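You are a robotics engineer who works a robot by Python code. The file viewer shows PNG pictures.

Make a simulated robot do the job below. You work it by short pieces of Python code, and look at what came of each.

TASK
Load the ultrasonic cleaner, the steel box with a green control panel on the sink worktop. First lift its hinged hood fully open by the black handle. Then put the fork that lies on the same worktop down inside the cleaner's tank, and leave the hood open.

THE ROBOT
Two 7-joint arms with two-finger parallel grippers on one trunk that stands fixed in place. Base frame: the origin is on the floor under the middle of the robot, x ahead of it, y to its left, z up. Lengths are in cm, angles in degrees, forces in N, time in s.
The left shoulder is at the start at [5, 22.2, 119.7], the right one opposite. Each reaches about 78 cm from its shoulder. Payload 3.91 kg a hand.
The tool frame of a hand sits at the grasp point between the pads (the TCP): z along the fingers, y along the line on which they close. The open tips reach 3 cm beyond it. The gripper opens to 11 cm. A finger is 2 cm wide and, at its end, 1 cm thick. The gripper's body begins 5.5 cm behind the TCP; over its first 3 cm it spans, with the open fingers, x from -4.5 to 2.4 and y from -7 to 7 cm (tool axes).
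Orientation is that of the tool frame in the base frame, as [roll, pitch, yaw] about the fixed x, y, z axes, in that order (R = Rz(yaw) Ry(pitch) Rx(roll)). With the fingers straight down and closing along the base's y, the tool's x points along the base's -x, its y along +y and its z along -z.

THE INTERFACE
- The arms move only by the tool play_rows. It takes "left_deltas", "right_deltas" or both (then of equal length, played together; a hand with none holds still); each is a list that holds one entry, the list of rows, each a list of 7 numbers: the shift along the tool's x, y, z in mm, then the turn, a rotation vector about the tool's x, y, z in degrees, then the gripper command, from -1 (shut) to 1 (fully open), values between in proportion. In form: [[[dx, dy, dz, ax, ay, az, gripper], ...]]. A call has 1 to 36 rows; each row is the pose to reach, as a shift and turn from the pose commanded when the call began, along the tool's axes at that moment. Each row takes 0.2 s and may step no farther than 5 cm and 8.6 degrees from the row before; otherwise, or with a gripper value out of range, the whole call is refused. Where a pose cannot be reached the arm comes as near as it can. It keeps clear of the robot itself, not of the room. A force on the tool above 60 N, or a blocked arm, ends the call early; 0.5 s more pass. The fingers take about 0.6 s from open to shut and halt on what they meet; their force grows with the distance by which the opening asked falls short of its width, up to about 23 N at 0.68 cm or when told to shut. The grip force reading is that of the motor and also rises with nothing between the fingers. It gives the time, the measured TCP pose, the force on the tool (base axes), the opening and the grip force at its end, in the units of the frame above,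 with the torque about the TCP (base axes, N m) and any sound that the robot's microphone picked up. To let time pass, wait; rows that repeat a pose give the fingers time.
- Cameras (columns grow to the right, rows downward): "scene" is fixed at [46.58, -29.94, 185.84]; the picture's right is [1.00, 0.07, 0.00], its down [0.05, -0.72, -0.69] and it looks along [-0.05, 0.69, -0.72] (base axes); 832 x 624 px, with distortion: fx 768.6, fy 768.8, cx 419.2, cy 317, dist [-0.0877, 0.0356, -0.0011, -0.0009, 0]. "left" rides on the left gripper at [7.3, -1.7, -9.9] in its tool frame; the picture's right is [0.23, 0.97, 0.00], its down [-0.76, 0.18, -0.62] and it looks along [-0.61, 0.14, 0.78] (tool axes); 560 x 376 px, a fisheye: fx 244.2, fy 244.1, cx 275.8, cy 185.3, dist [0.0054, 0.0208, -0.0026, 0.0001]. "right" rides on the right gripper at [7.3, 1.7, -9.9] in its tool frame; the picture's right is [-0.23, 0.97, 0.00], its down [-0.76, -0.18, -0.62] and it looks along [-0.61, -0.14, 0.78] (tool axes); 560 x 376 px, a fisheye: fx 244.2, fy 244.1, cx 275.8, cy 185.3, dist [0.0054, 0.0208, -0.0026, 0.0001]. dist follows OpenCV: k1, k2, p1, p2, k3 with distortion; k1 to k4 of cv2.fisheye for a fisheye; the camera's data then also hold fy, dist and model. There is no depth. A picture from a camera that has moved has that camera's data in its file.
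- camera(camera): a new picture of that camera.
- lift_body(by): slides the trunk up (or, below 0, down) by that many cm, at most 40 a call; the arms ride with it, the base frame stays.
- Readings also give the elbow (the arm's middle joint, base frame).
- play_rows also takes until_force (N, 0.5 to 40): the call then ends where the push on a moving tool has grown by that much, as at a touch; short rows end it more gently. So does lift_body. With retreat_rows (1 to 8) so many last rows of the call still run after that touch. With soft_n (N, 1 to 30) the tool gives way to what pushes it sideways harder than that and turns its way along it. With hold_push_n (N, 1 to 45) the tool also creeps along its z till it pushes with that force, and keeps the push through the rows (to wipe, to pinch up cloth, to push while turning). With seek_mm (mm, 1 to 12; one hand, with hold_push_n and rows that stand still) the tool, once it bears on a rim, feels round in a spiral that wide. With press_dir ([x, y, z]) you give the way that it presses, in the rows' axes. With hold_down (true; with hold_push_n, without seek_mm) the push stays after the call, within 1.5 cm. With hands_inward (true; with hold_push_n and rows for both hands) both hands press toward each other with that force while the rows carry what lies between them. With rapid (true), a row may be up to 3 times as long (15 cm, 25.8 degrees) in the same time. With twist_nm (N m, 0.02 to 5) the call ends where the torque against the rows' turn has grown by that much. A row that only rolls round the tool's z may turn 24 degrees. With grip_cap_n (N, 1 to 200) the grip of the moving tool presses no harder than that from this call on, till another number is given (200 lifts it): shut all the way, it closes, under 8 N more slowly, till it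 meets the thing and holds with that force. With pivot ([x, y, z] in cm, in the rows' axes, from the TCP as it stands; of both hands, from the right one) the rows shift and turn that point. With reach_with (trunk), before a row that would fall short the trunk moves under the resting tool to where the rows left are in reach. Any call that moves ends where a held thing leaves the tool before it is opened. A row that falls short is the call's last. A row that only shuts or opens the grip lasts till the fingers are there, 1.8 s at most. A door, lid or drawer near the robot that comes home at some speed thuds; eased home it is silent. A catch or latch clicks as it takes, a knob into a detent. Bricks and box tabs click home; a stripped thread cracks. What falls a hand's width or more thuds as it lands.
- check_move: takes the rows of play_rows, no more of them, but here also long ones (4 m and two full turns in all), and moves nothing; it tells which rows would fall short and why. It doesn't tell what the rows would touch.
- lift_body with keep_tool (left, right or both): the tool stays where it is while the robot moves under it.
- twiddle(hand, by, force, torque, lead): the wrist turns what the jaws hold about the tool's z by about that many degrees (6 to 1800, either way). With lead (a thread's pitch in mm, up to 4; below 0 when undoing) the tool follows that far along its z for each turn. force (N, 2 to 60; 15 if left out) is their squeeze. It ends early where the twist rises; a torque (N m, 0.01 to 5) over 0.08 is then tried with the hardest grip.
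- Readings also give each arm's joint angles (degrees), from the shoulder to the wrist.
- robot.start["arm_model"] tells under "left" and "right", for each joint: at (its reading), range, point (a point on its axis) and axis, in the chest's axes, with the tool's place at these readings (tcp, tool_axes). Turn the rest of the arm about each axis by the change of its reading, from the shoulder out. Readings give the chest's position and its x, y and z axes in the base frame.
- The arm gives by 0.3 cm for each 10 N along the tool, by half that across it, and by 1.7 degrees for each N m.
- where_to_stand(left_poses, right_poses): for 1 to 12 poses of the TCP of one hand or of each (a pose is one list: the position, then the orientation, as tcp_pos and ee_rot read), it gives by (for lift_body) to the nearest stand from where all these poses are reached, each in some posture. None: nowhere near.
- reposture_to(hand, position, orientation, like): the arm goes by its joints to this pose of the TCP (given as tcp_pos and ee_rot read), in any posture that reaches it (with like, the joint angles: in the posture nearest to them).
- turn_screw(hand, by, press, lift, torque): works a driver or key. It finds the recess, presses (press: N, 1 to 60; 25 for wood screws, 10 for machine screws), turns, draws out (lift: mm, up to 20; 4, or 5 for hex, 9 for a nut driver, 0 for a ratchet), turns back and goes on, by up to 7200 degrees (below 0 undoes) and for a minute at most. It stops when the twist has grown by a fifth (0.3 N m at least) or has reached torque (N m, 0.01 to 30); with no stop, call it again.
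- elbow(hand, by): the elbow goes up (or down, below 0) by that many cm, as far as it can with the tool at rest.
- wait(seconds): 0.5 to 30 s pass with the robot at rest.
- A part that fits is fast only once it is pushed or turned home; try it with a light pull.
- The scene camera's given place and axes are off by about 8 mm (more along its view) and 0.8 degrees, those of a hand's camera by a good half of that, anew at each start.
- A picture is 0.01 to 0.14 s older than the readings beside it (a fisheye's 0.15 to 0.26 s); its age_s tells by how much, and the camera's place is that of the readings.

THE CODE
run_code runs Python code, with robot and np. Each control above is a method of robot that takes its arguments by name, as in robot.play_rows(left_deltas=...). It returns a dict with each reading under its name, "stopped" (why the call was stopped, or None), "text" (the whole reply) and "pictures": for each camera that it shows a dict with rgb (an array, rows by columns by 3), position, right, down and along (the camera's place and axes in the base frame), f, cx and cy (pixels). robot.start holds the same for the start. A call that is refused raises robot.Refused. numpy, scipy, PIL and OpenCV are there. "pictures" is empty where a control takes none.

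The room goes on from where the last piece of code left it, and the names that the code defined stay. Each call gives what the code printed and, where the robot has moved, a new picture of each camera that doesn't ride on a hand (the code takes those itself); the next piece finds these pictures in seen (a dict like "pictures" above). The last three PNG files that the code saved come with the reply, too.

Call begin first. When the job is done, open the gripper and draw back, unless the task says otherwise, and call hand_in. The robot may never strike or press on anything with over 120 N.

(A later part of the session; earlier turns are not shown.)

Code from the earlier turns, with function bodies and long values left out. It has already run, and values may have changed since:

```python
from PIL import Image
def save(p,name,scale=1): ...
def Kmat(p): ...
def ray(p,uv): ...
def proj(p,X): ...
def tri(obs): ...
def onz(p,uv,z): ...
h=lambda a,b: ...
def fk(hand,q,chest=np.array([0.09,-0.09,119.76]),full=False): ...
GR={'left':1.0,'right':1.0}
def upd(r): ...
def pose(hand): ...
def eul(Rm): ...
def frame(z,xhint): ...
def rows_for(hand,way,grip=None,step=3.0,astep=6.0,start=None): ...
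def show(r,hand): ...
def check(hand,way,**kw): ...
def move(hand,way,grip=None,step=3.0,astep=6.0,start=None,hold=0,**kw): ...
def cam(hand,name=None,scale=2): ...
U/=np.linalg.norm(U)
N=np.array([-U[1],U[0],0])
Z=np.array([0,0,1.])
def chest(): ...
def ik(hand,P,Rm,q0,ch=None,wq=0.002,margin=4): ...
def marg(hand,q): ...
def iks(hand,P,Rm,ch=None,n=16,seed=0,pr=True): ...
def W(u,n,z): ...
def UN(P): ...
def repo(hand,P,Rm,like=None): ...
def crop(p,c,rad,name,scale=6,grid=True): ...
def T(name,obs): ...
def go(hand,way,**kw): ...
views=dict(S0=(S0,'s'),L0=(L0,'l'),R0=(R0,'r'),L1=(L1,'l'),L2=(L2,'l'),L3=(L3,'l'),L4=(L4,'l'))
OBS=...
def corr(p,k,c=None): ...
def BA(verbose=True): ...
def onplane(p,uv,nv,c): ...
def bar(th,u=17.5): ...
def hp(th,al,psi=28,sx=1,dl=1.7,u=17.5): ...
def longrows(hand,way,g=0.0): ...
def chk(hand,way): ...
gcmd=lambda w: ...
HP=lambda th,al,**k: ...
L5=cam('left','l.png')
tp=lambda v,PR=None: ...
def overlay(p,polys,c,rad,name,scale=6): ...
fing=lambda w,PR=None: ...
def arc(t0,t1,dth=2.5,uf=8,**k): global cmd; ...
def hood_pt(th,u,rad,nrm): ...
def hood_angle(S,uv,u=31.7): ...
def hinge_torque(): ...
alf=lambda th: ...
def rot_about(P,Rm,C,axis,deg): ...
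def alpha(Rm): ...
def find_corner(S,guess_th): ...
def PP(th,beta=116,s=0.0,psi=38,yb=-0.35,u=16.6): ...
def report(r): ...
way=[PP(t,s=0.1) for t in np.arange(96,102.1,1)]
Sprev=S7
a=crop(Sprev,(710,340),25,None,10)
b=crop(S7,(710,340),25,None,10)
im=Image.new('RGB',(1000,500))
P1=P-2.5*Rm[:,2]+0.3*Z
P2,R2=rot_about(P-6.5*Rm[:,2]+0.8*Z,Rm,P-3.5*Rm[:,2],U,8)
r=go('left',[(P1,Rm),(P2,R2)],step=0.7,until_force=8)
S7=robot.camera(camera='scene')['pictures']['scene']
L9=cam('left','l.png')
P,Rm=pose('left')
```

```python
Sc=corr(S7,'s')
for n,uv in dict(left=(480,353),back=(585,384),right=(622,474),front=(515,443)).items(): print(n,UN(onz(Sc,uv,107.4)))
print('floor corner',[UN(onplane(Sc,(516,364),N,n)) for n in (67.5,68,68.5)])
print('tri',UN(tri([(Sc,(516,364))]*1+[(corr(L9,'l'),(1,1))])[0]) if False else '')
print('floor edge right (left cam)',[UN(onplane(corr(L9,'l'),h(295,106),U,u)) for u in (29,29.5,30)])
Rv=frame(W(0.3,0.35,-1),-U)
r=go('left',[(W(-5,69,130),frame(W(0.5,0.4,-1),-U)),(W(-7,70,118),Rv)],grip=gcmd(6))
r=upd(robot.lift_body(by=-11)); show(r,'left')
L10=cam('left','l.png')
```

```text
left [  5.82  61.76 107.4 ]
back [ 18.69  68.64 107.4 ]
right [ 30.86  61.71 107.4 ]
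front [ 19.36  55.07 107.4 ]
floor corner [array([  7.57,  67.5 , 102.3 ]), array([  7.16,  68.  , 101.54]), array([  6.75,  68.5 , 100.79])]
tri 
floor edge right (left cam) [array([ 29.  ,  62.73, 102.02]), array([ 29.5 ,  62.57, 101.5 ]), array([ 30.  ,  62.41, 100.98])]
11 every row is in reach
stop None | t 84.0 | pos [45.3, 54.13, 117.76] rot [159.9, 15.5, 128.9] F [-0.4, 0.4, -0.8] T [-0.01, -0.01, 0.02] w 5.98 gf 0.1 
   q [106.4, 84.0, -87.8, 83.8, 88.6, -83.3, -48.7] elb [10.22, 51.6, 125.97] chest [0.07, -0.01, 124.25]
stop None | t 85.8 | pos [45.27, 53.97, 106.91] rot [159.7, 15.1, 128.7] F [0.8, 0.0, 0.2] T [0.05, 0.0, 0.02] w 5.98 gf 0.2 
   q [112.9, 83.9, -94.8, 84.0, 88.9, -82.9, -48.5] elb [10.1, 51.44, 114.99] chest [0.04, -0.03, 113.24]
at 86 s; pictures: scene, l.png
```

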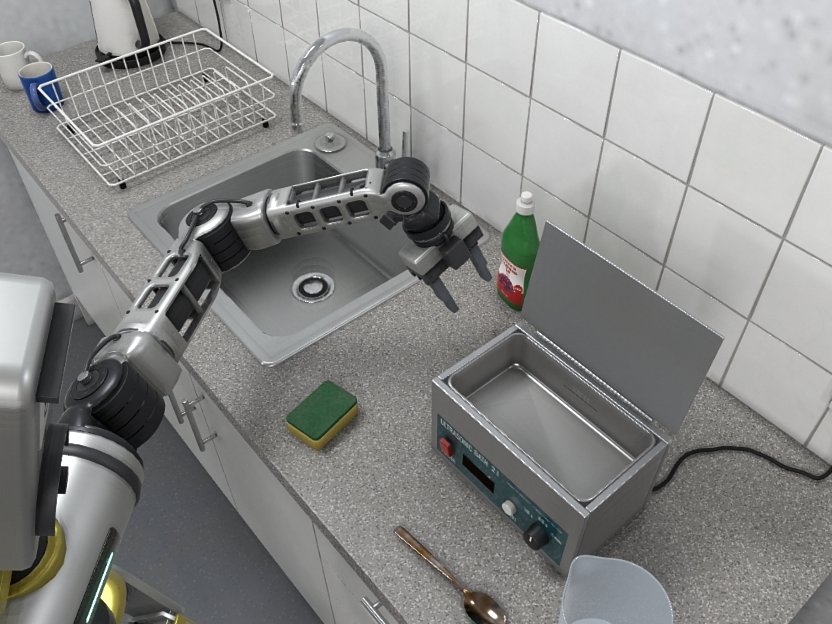

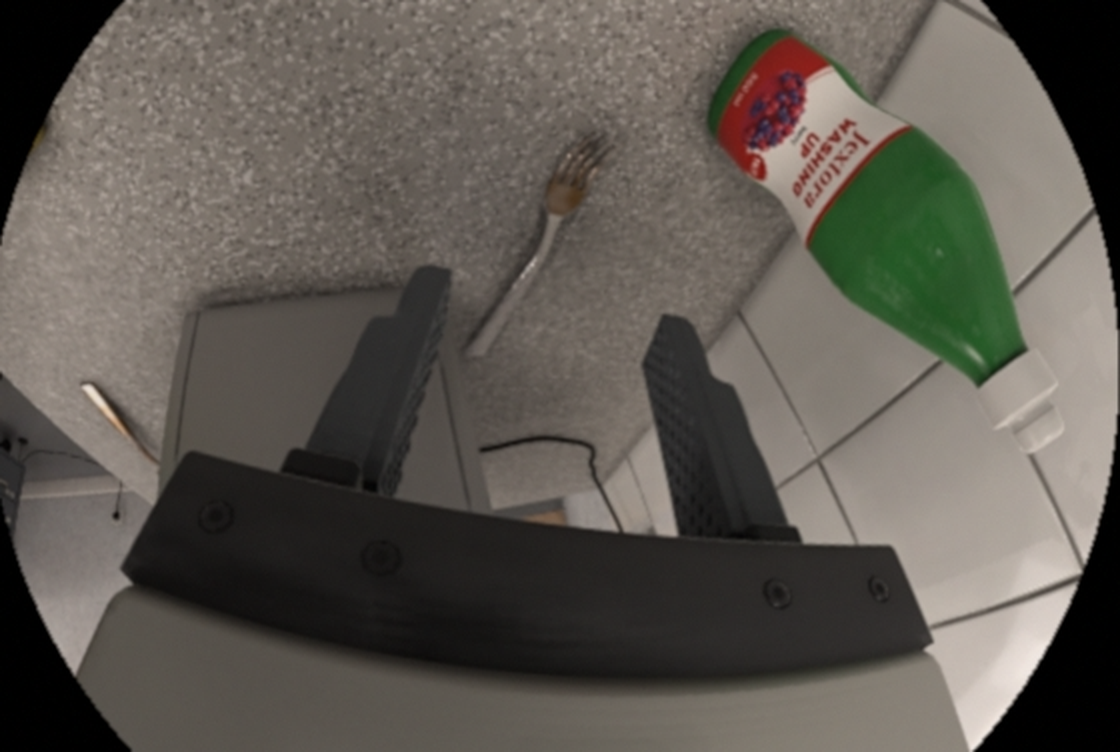

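```python
views['L10']=(L10,'l'); views['L5']=(L5,'l')
OBS['fbowl']['L10']=(564,196); OBS['ftip']['L10']=(596,137); OBS['fend']['L10']=(476,355); OBS['spoon']['L10']=(88,385); OBS['btop']['L10']=(1047,444)
OBS['hfL']['L5']=(497,164)
OBS['fneck0']=dict(L2=(454,181),L10=(555,216),L3=(741,144))
OBS['FLb']=dict(L1=(193,105),L2=(182,265),L3=(429,160),L10=(198,310))
PT=BA()
L10c=corr(L10,'l')
for uv in [(711,118),(735,60),(775,30)]: print('bottle base',UN(onz(L10c,h(*uv),91.2)))
for uv in [(808,240),(850,298),(760,185)]: print('bottle side',[UN(onplane(L10c,h(*uv),U,u)) for u in(-10,-8)])
for uv in [(476,355),(500,317),(520,288),(540,258),(550,232),(555,216),(596,137)]: print(uv,UN(onz(L10c,h(*uv),91.2)),UN(onz(L10c,h(*uv),92.5)))
crop(L10,(270,125),65,'c1.png',7)
```

```text
{'s': array([-0.44, -0.3 , -0.03, -0.18, -0.71, -0.23]), 'l': array([-0.01, -0.4 ,  0.72,  0.44, -0.14, -0.1 ]), 'r': array([ 0.13,  0.2 , -0.67, -0.17,  0.01,  0.21])}
FL [  5.26  53.88 107.72] {'S0': 0.1, 'L0': 1.0, 'R0': 0.1, 'L1': 0.5, 'L2': 0.3, 'L3': 0.7}
BL [  5.07  69.99 107.67] {'S0': 1.3, 'L0': 1.2, 'R0': 0.4, 'L1': 0.7, 'L2': 0.6, 'L3': 2.2, 'L4': 0.6}
FR [ 31.81  54.04 107.96] {'S0': 0.3, 'L0': 2.1, 'R0': 1.3, 'L3': 0.5, 'L4': 1.6}
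BR [ 31.57  69.97 108.  ] {'S0': 0.3, 'L0': 0.6, 'L3': 1.5, 'L4': 2.0}
hL [  8.52  70.33 107.91] {'S0': 0.7, 'L0': 1.3, 'L1': 0.9, 'L2': 0.3, 'L3': 0.9, 'L4': 0.7}
hR [ 28.37  70.38 108.09] {'S0': 0.0, 'L0': 0.8, 'L1': 0.4, 'L4': 0.6}
spoon [12.   42.07 91.23] {'S0': 0.5, 'L0': 1.6, 'R0': 1.4, 'L1': 0.4, 'L2': 0.4, 'L3': 0.9, 'L4': 0.9, 'L10': 1.0}
BLb [ 4.69 69.64 92.06] {'L1': 0.9, 'L2': 0.9, 'L3': 0.1}
fbowl [-1.32 76.32 91.64] {'L0': 0.9, 'L2': 0.5, 'L3': 0.6, 'R0': 1.4, 'L10': 0.1}
ftip [-5.45 76.9  92.07] {'L2': 1.1, 'L3': 0.4, 'R0': 0.8, 'L10': 0.3}
fend [12.76 72.83 91.93] {'L1': 1.1, 'L2': 0.6, 'L10': 0.5}
btop [ -9.9   85.53 113.52] {'S0': 1.2, 'R0': 0.9, 'L1': 1.2, 'L2': 1.5, 'L3': 0.7, 'L10': 1.1}
hfL [ 14.45  56.49 108.12] {'S0': 0.7, 'L3': 0.7, 'L4': 0.5, 'L0': 0.5, 'L5': 0.4}
hfR [ 22.61  56.51 108.1 ] {'S0': 0.1, 'L4': 0.3, 'L0': 1.1}
red [ 9.   53.06 96.91] {'S0': 0.6, 'L0': 1.2, 'R0': 0.1, 'L3': 1.2, 'L4': 2.5}
fneck0 [-0.09 75.95 91.87] {'L2': 0.9, 'L10': 0.5, 'L3': 1.0}
FLb [ 4.88 54.72 92.15] {'L1': 1.3, 'L2': 1.3, 'L3': 0.6, 'L10': 0.3}
bottle base [-7.22 83.85 91.2 ]
bottle base [-10.95  83.69  91.2 ]
bottle base [-13.3   85.33  91.2 ]
bottle side [array([-10.  ,  77.98, 104.93]), array([ -8.  ,  81.64, 102.52])]
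bottle side [array([-10.  ,  77.95, 107.24]), array([ -8.  ,  81.6 , 105.54])]
bottle side [array([-10.  ,  77.81, 102.3 ]), array([-8.  , 81.41, 99.07])]
(476, 355) [13.77 72.99 91.2 ] [11.95 72.58 92.5 ]
(500, 317) [ 9.44 74.29 91.2 ] [ 7.88 73.81 92.5 ]
(520, 288) [ 6.56 75.27 91.2 ] [ 5.17 74.73 92.5 ]
(540, 258) [ 3.86 76.11 91.2 ] [ 2.63 75.51 92.5 ]
(550, 232) [ 1.7 76.3 91.2] [ 0.61 75.68 92.5 ]
(555, 216) [ 0.45 76.33 91.2 ] [-0.57 75.72 92.5 ]
(596, 137) [-5.02 77.34 91.2 ] [-5.72 76.66 92.5 ]
at 86 s; pictures: c1.png
```

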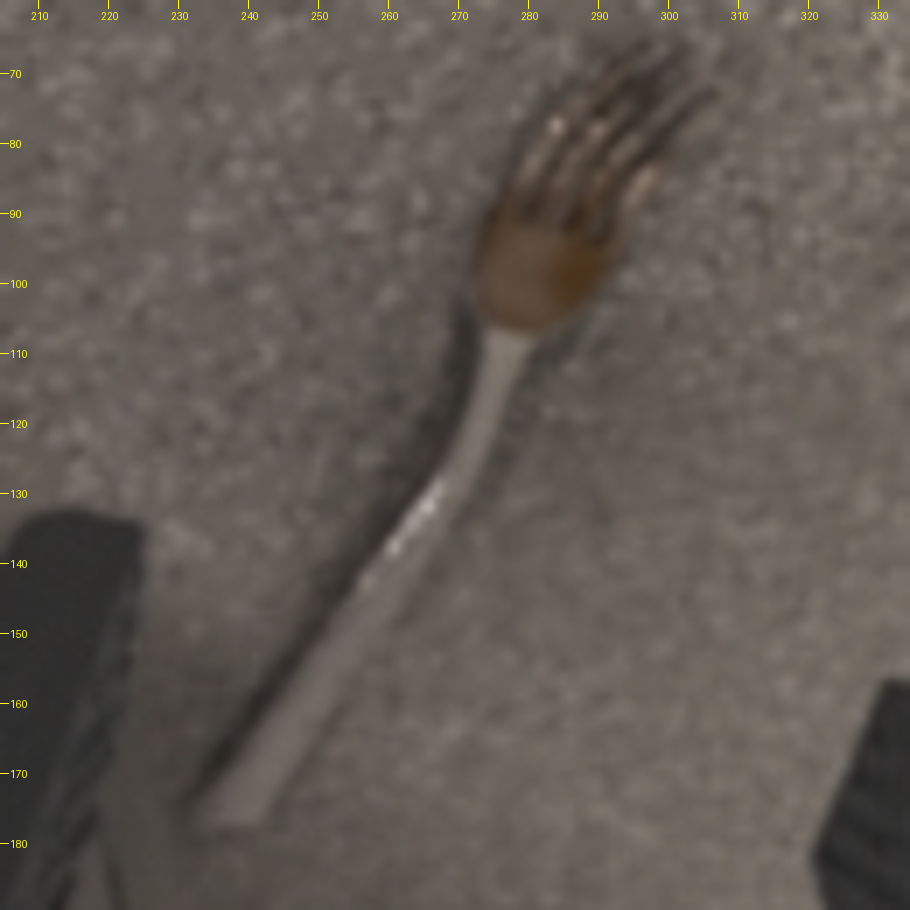

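```python
def fork_frame(yaw=-12.4,psi=20,al=7):
    F=np.cos(np.radians(yaw))*U+np.sin(np.radians(yaw))*N; M=np.cross(Z,F)
    d=np.sin(np.radians(al))*M-np.cos(np.radians(al))*Z
    return frame(np.cos(np.radians(psi))*d+np.sin(np.radians(psi))*F,-F),F,M
Rf,F,M=fork_frame()
Gf=W(2.9,75.25,92.6)
Pf=Gf-2.2*Rf[:,2]
print('lowest corner',UN(Pf+Rf@[1,-1.5,3]),UN(Pf))
def body_pts(P,Rm):
    out={}
    for n,v in dict(b1=(-2.4,-6.6,-5.5),b2=(2.4,6.6,-11),b3=(-2.4,-6.6,-11),box1=(-4.5,-2,-5.5),box2=(-4.5,-2,-10),cam=(9,-1.7,-10),wr=(-4.5,0,-19),wr2=(-3.2,-3.2,-19)).items(): out[n]=UN(P+Rm@np.array(v)).round(1).tolist()
    return out
print(body_pts(Pf,Rf))
pre=(Pf+5*Z-1.0*F,Rf)
mid=(W(-3,72.5,103),fork_frame(-6,19,13)[0])
if chk('left',[mid,pre,(Pf,Rf),(Pf-0.7*Z,Rf)]):
    r=move('left',[mid,pre],grip=gcmd(2.6),step=1.5,until_force=6)
    L11=cam('left','l.png')
```

```text
lowest corner [ 1.96 74.07 91.33] [ 2.11 75.17 94.65]
{'b1': [0.9, 68.0, 99.8], 'b2': [-2.6, 81.7, 104.9], 'b3': [-1.1, 67.8, 104.9], 'box1': [3.8, 71.9, 101.1], 'box2': [2.2, 71.8, 105.3], 'cam': [-10.0, 75.3, 100.7], 'wr': [-0.6, 73.3, 113.9], 'wr2': [-2.5, 70.6, 113.1]}
every row is in reach
stop None | t 92.2 | pos [54.5, 52.06, 99.68] rot [172.8, 20.0, 119.7] F [0.5, -0.1, -0.1] T [0.0, 0.0, 0.01] w 2.58 gf 0.1 
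   q [97.1, 58.2, -94.2, 41.9, 108.9, -82.3, -76.0] elb [22.07, 46.57, 115.26] chest [0.05, -0.03, 113.24]
at 93 s; pictures: scene, l.png
```

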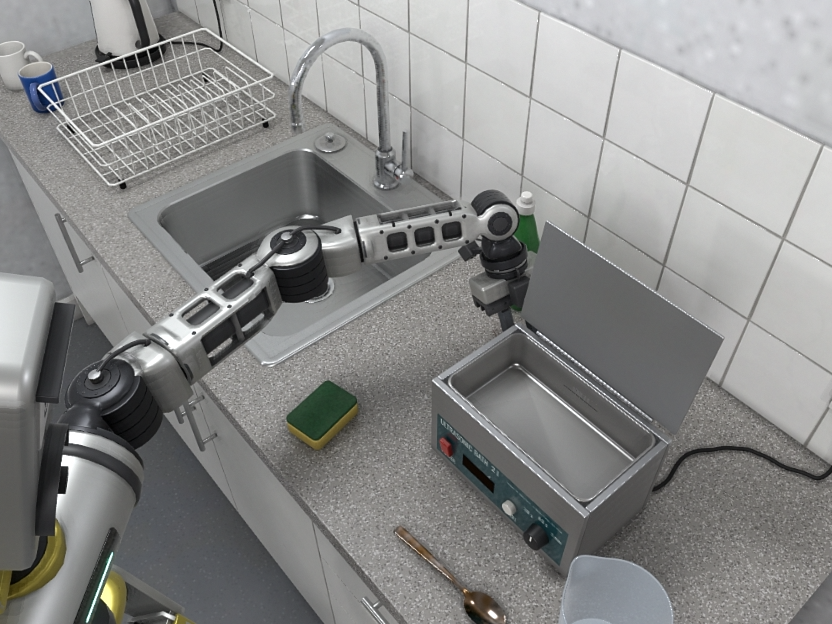

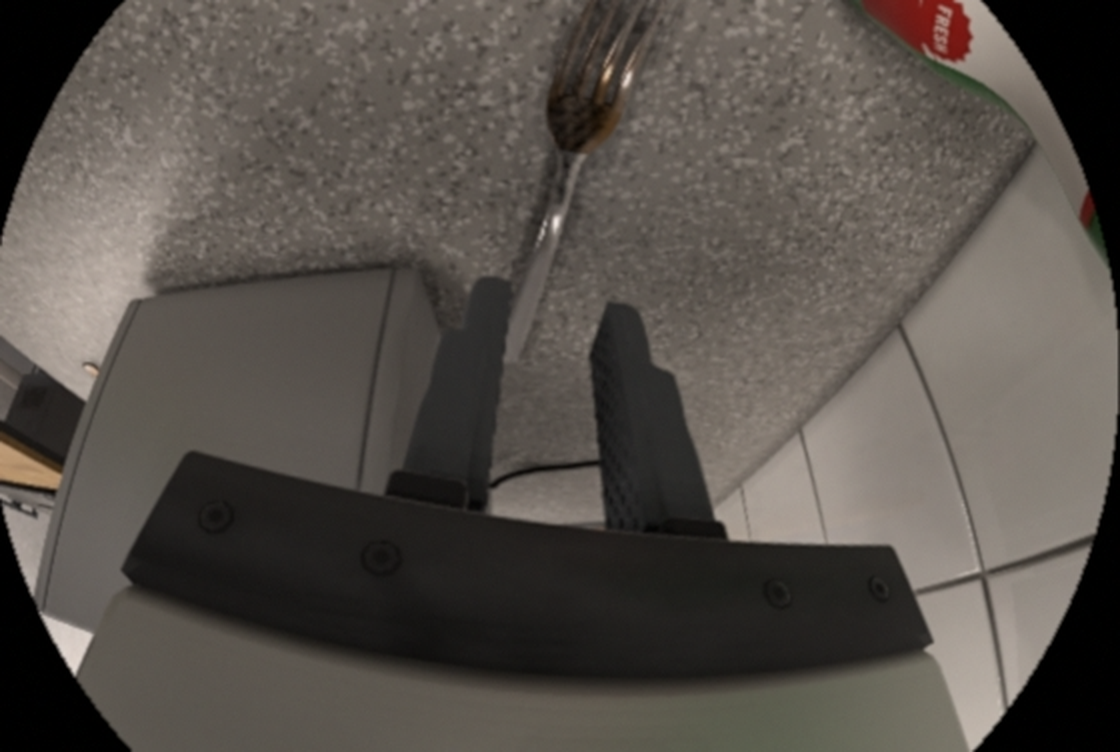

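```python
views['L11']=(L11,'l')
OBS['fbowl']['L11']=(582,118); OBS['fend']['L11']=(510,360); OBS['fneck0']['L11']=(573,153); OBS['FLb']['L11']=(137,301)
OBS['apex']=dict(L2=(441,228),L10=(539,260),L11=(556,218),L3=(719,171))
PT=BA(False)
for k in('ftip','fbowl','fneck0','apex','fend','FLb'): print(k,UN(PT[k]),{v:round(float(np.linalg.norm(proj(corr(*views[v]),PT[k])[0]-h(*uv))),1) for v,uv in OBS[k].items()})
L11c=corr(L11,'l')
fk_poly=[PT[k] for k in('ftip','fbowl','fneck0','apex','fend')]
overlay(L11c,[(fk_poly,'red')]+fing(2.6,(Pf,Rf))+[(a,'cyan') for a,b in fing(2.6,pose('left'))],(275,110),90,'c1.png',5)
print(Rf.T@(PT['apex']-Pf),Rf.T@(PT['fend']-Pf),Rf.T@(PT['fneck0']-Pf))
```

```text
{'s': array([-0.55, -0.29,  0.12, -0.21, -0.65, -0.28]), 'l': array([-0.08, -0.53,  0.79,  0.31, -0.05, -0.06]), 'r': array([ 0.17,  0.14, -0.59, -0.2 , -0.01,  0.21])}
ftip [-5.39 76.94 91.92] {'L2': 1.0, 'L3': 0.3, 'R0': 0.9, 'L10': 0.4}
fbowl [-1.07 76.53 91.31] {'L0': 0.5, 'L2': 0.8, 'L3': 0.6, 'R0': 2.2, 'L10': 0.8, 'L11': 1.1}
fneck0 [ 0.43 76.3  91.2 ] {'L2': 2.4, 'L10': 0.2, 'L3': 0.3, 'L11': 0.6}
apex [ 3.42 75.76 91.44] {'L2': 4.3, 'L10': 2.0, 'L11': 1.5, 'L3': 0.6}
fend [13.6  73.17 91.15] {'L1': 1.4, 'L2': 1.0, 'L10': 1.4, 'L11': 1.3}
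FLb [ 5.01 54.75 92.05] {'L1': 1.6, 'L2': 0.7, 'L3': 0.9, 'L10': 0.5, 'L11': 1.7}
[0.05 0.47 3.49] [-9.74  0.09  7.31] [2.97 0.32 2.66]
at 93 s; pictures: c1.png
```

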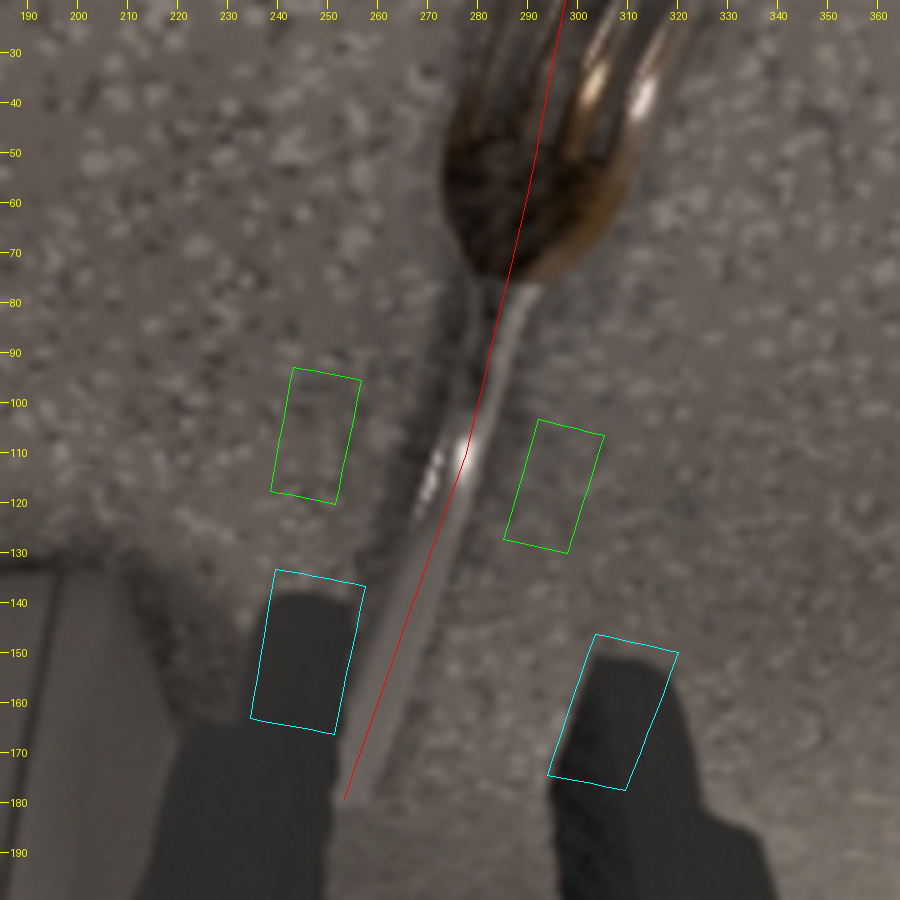

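```python
Pf2=Pf+0.3*M+0.2*F
r=move('left',[(Pf2+1.2*Z,Rf)],step=1.0,until_force=4)
if not r['stopped']:
    r=move('left',[(Pf2-1.3*Z,Rf)],step=0.15,until_force=2.5)
report(r)
P,Rm=pose('left'); print(UN(P),'lowest',UN(P+Rm@[1,-1.5,3]))
L12=cam('left','l.png')
```

```text
stop None | t 94.8 | pos [55.52, 51.02, 95.85] rot [172.1, 19.9, 119.4] F [0.5, 0.3, 0.3] T [0.0, 0.02, 0.0] w 2.58 gf 0.1 
   q [91.8, 57.1, -93.2, 42.5, 109.2, -77.0, -75.9] elb [22.85, 46.14, 113.37] chest [0.05, -0.03, 113.24]
stop stopped in row 13 (left hand): the force on the tool changed by as much as was asked; the commanded pose now lies on the row's line, as far along as the tool got | t 98.0 | pos [55.66, 51.09, 94.36] rot [172.8, 19.6, 119.6] F [0.2, 0.0, 0.6] T [-0.01, 0.01, 0.0] w 2.58 gf 0.1 
   q [89.7, 56.6, -92.7, 41.6, 109.4, -76.1, -76.6] elb [23.19, 45.71, 113.01] chest [0.05, -0.04, 113.24]
F [-0.42 -0.71 -0.1 ] T [-0.    0.01 -0.01]
stopped in row 13 (left hand): the force on the tool changed by as much as was asked; the commanded pose now lies on the row's line, as far along as the tool got
[ 2.48 75.52 94.37] lowest [ 2.31 74.41 91.05]
at 99 s; pictures: scene, l.png
```

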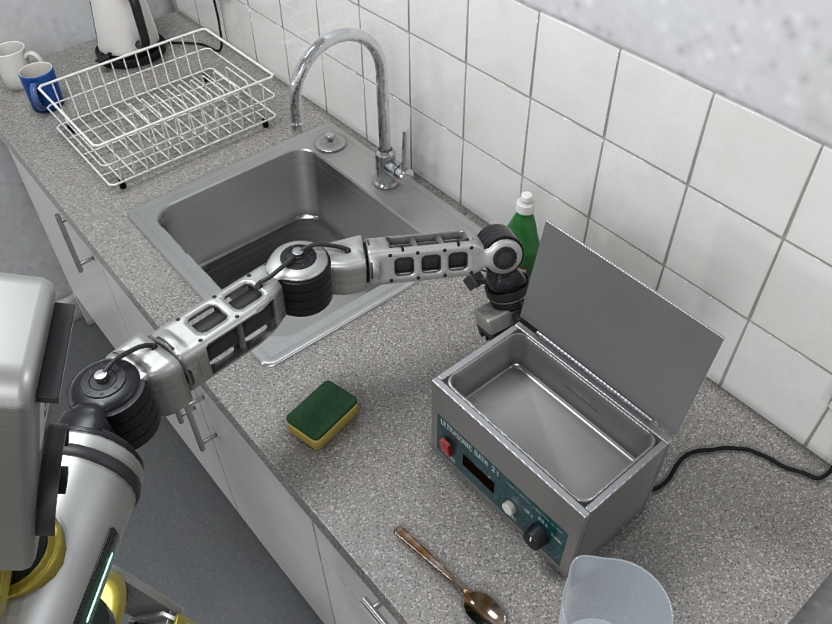

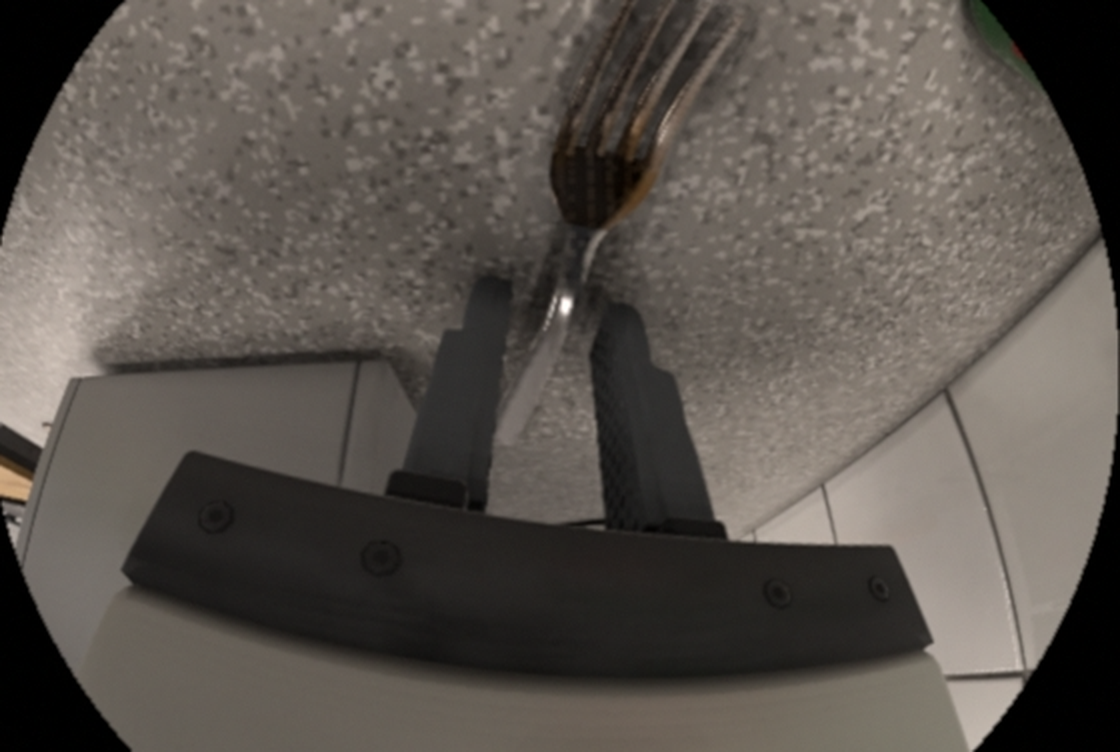

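```python
rows=[[0,0,0,0,0,0,gcmd(w)] for w in (2.0,1.5,1.1,0.8)]+[[0,0,0,0,0,0,-1]]*2
r=upd(robot.play_rows(left_deltas=[rows],grip_cap_n=200)); GR['left']=-1; show(r,'left'); report(r)
L13=cam('left','l0.png')
P,Rm=pose('left'); Pgrasp=(P,Rm)
r=move('left',[(P+2*Z,Rm)],step=0.4); report(r)
L14=cam('left','l.png')
```

```text
stop None | t 100.8 | pos [55.66, 51.11, 94.37] rot [172.5, 19.6, 119.6] F [0.0, 0.2, -0.2] T [0.0, 0.0, 0.01] w 0.71 gf 22.7 
   q [89.7, 56.6, -92.7, 41.6, 109.4, -76.1, -76.6] elb [23.19, 45.71, 113.01] chest [0.05, -0.03, 113.24]
F [-0.2  -0.78  0.2 ] T [-0.01 -0.   -0.01]
stop None | t 103.7 | pos [55.64, 51.09, 96.46] rot [172.6, 19.6, 119.6] F [0.0, 0.9, -0.6] T [0.0, -0.02, 0.03] w 0.71 gf 23.0 
   q [92.0, 56.3, -92.1, 41.1, 108.2, -78.6, -76.1] elb [23.14, 45.82, 113.98] chest [0.06, -0.03, 113.24]
F [ 1.34  0.79 -1.4 ] T [-0.    0.01 -0.01]
at 105 s; pictures: scene, l0.png, l.png
```

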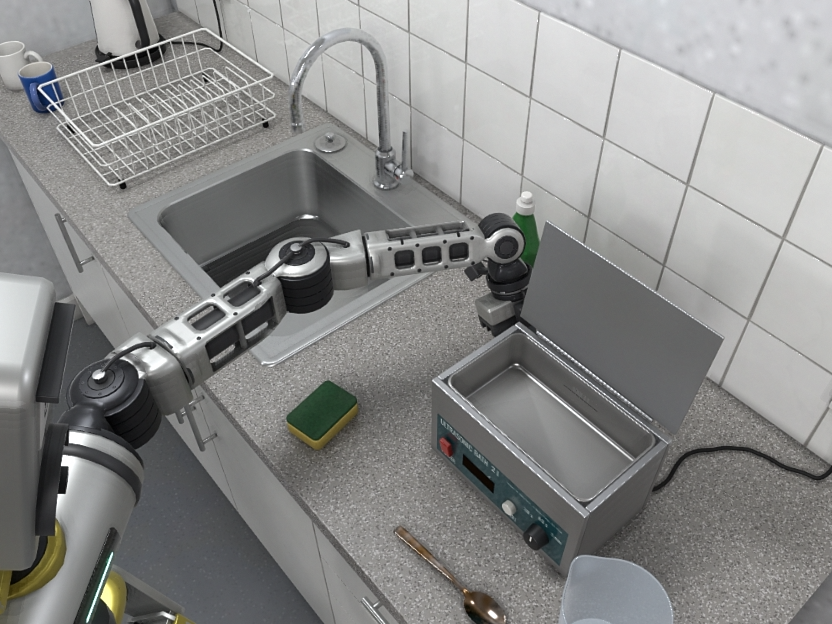

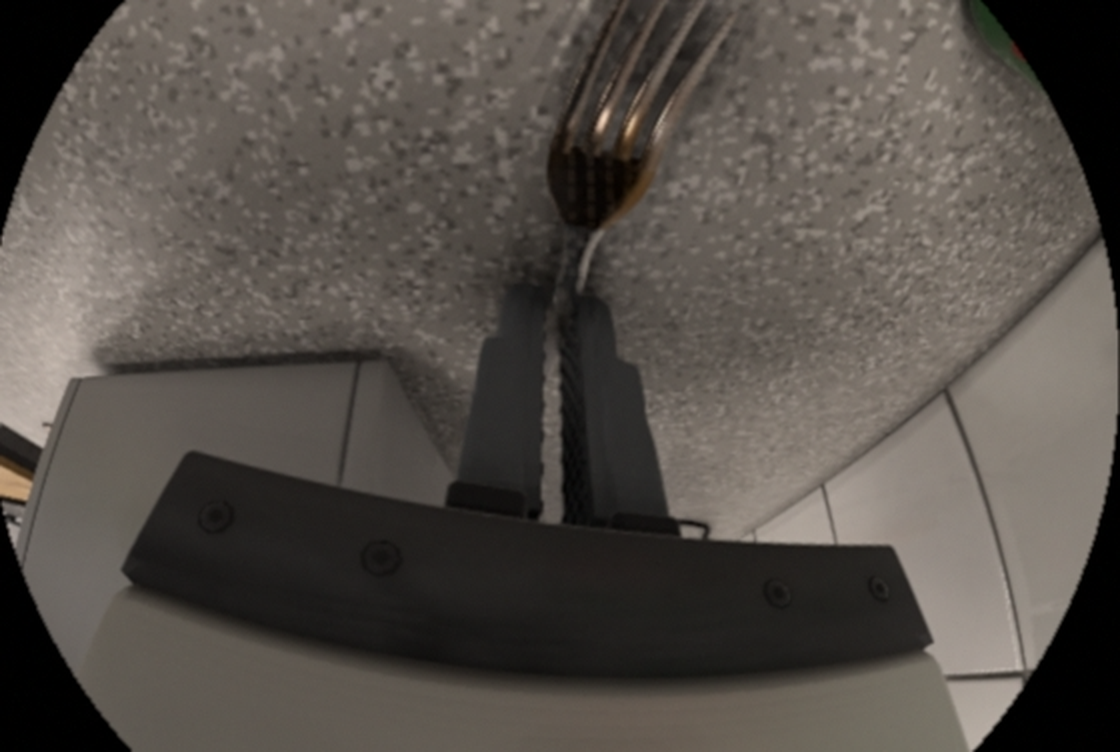

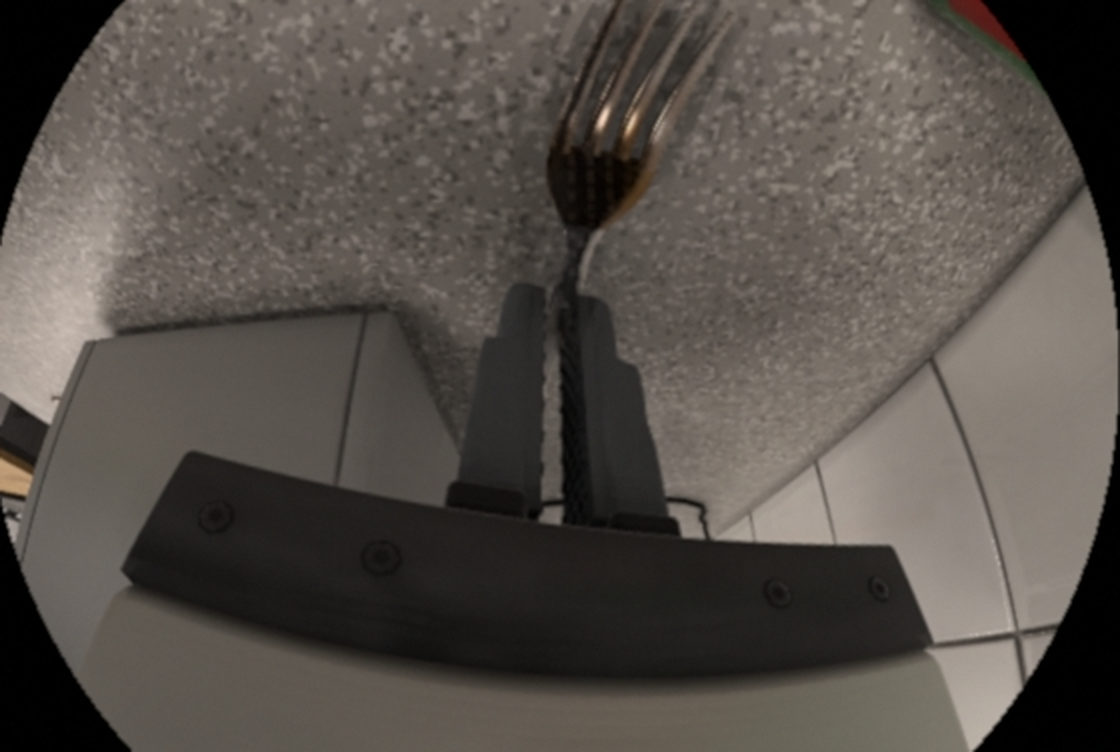

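```python
Pg0,Rg0=Pgrasp
FT={k:Rg0.T@(v-Pg0) for k,v in dict(tip=W(-5.5,77,92),bowl=W(-1.2,76.4,91.1),end=W(13.8,73.1,91.1)).items()}
way=[(W(-1.5,74.8,99),fork_frame(-7,20,8)[0]),(W(-6,73.2,101),fork_frame(0,20,8)[0]),(W(-10.5,72.7,102),fork_frame(0,20,8)[0]),(W(-10.5,63,107),fork_frame(0,20,8)[0])]
for P,Rm in way:
    b=body_pts(P,Rm); print({k:UN(P+Rm@v).round(1).tolist() for k,v in FT.items()},b['b1'],b['b2'],b['box1'])
if chk('left',way):
    r=move('left',way,step=1.2,astep=3,until_force=6)
    L15=cam('left','l.png')
```

```text
{'tip': [-9.6, 75.6, 96.6], 'bowl': [-5.2, 75.4, 95.7], 'end': [10.0, 73.5, 95.8]} [-2.0, 67.4, 104.0] [-6.8, 80.7, 109.3] [0.5, 71.6, 105.4]
{'tip': [-14.1, 73.0, 98.6], 'bowl': [-9.8, 73.3, 97.7], 'end': [5.6, 73.3, 97.8]} [-5.6, 65.8, 106.0] [-12.0, 78.4, 111.3] [-3.7, 70.3, 107.4]
{'tip': [-18.6, 72.5, 99.6], 'bowl': [-14.3, 72.8, 98.7], 'end': [1.1, 72.8, 98.8]} [-10.1, 65.3, 107.0] [-16.5, 77.9, 112.3] [-8.2, 69.8, 108.4]
{'tip': [-18.6, 62.8, 104.6], 'bowl': [-14.3, 63.1, 103.7], 'end': [1.1, 63.1, 103.8]} [-10.1, 55.6, 112.0] [-16.5, 68.2, 117.3] [-8.2, 60.1, 113.4]
every row is in reach
stop None | t 115.8 | pos [37.68, 51.96, 106.93] rot [171.3, 19.8, 130.9] F [-0.7, 0.3, 0.4] T [-0.01, -0.02, 0.02] w 0.71 gf 23.3 
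   q [103.5, 94.1, -81.1, 92.5, 99.6, -92.9, -47.2] elb [4.85, 51.82, 113.59] chest [0.04, -0.03, 113.24]
at 116 s; pictures: scene, l.png
```

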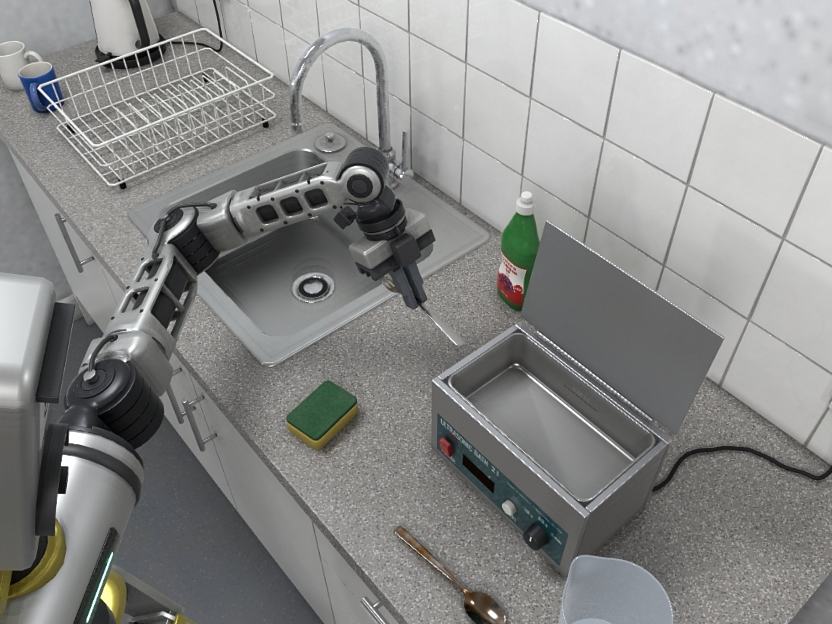

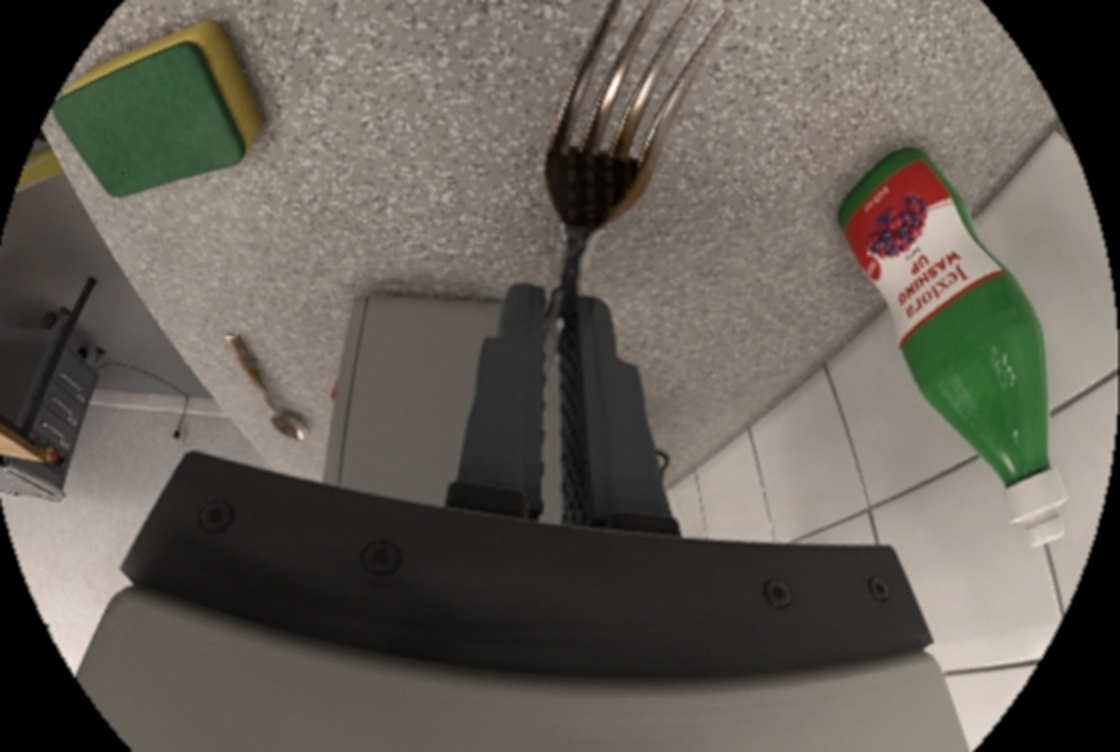

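```python
P,Rm=pose('left'); S9=seen['scene']
print('model end px',proj(corr(S9,'s'),P+Rm@FT['end']))
r=upd(robot.lift_body(by=10)); show(r,'left')
Rp=fork_frame(0,20,2)[0]
way=[(W(0,61.6,117),fork_frame(0,20,5)[0]),(W(16.5,61.6,116),Rp)]
if chk('left',way+[(W(16.5,61.6,103.5),Rp)]):
    r=move('left',way,step=1.5,astep=3)
    L16=cam('left','l.png'); S9=robot.camera(camera='scene')['pictures']['scene']
    P,Rm=pose('left')
    tank=lambda z:[W(6.4,55.3,z),W(30.3,55.3,z),W(30.3,68.4,z),W(6.4,68.4,z),W(6.4,55.3,z)]
    overlay(corr(S9,'s'),[([P+Rm@FT[k] for k in('tip','bowl','end')],'red'),(tank(107.4),'yellow')],(560,380),140,'c1.png',3)
```

```text
model end px [[462.47 344.62]]
stop None | t 118.1 | pos [37.56, 51.9, 116.81] rot [171.5, 19.7, 131.5] F [0.0, -0.9, -0.5] T [0.0, 0.02, 0.03] w 0.71 gf 23.2 
   q [108.5, 94.1, -85.7, 92.5, 99.1, -93.4, -46.6] elb [4.66, 52.15, 123.3] chest [0.01, 0.0, 123.22]
every row is in reach
stop None | t 122.6 | pos [55.62, 31.21, 116.06] rot [177.6, 20.1, 133.2] F [0.5, 0.4, -0.6] T [0.03, -0.02, 0.01] w 0.71 gf 23.1 
   q [102.1, 53.1, -88.2, 76.1, 100.0, -83.4, -22.5] elb [24.07, 44.71, 127.55] chest [0.0, -0.01, 123.23]
at 123 s; pictures: scene, l.png, c1.png
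```

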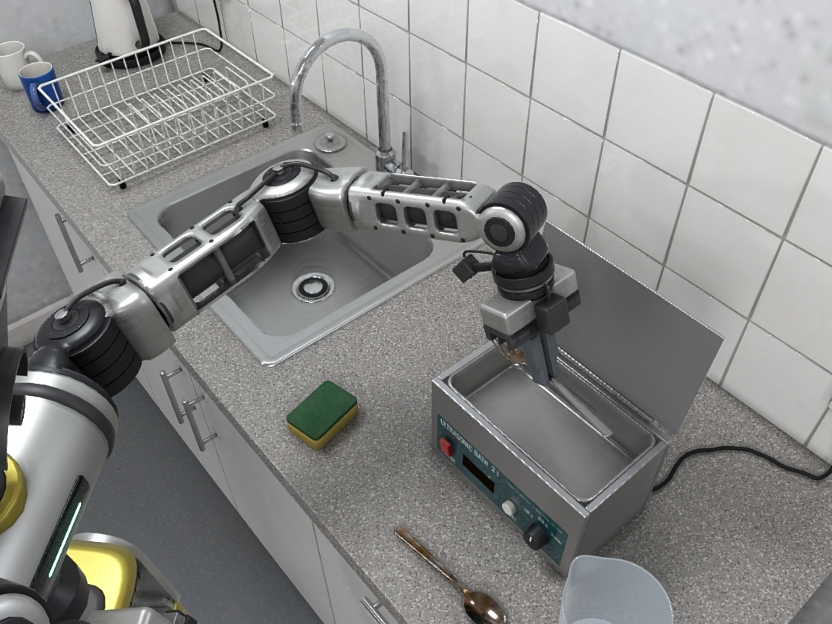

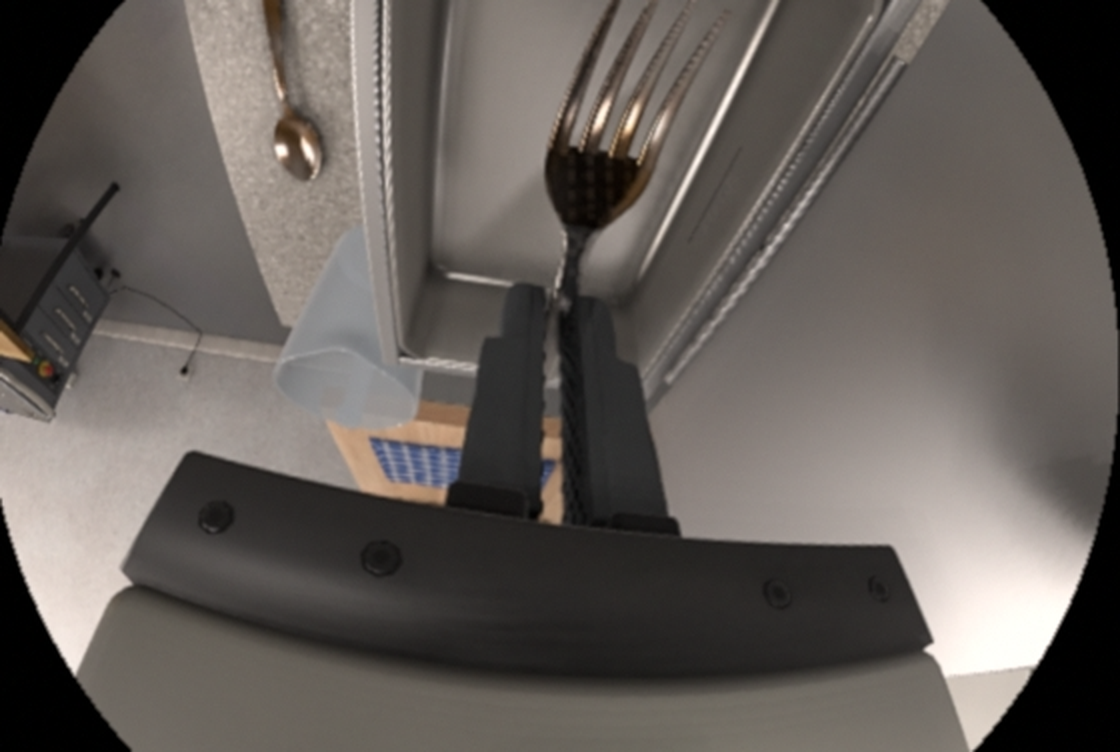

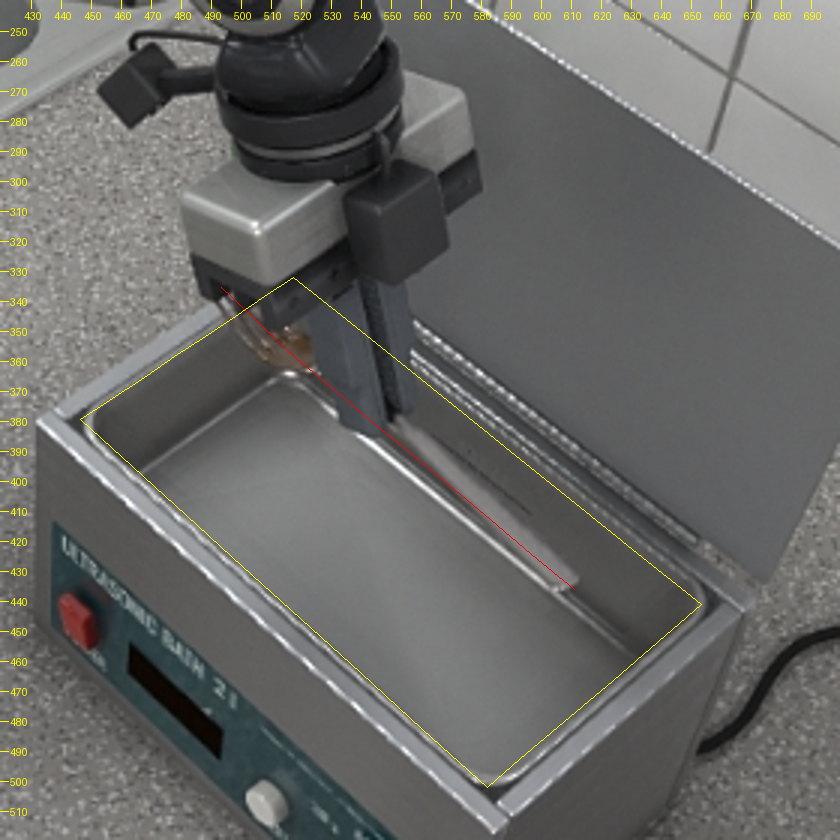

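```python
r=move('left',[(W(16.6,61.6,106.5),Rp)],step=0.8,until_force=3)
if not r['stopped']:
    r=move('left',[(W(16.6,61.6,103.6),Rp)],step=0.12,until_force=2.5)
report(r)
P,Rm=pose('left'); print(UN(P),{k:UN(P+Rm@v).round(1).tolist() for k,v in FT.items()})
L17=cam('left','l.png'); S10=robot.camera(camera='scene')['pictures']['scene']
crop(S10,(550,400),130,'c1.png',4)
```

```text
stop None | t 127.3 | pos [55.56, 31.15, 106.6] rot [178.0, 20.4, 133.8] F [-0.7, 0.5, -0.3] T [0.0, 0.0, 0.0] w 0.71 gf 23.1 
   q [92.0, 55.7, -91.0, 80.2, 96.7, -71.4, -22.1] elb [23.63, 45.62, 124.05] chest [-0.02, -0.04, 123.2]
stop stopped in row 22 (left hand): the force on the tool changed by as much as was asked; the commanded pose now lies on the row's line, as far along as the tool got | t 132.2 | pos [55.58, 31.31, 104.49] rot [178.4, 19.9, 134.0] F [0.0, 0.3, 0.2] T [-0.02, 0.04, -0.02] w 0.71 gf 22.8 
   q [91.5, 55.4, -93.9, 79.5, 97.5, -68.6, -22.9] elb [23.9, 45.54, 123.24] chest [-0.05, 0.04, 123.2]
F [-0.64 -0.08 -0.3 ] T [ 0.06 -0.01 -0.01]
stopped in row 22 (left hand): the force on the tool changed by as much as was asked; the commanded pose now lies on the row's line, as far along as the tool got
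[ 16.55  61.61 104.49] {'tip': [8.5, 61.1, 102.1], 'bowl': [12.8, 61.4, 101.2], 'end': [28.2, 61.4, 101.3]}
at 134 s; pictures: scene, l.png, c1.png
```

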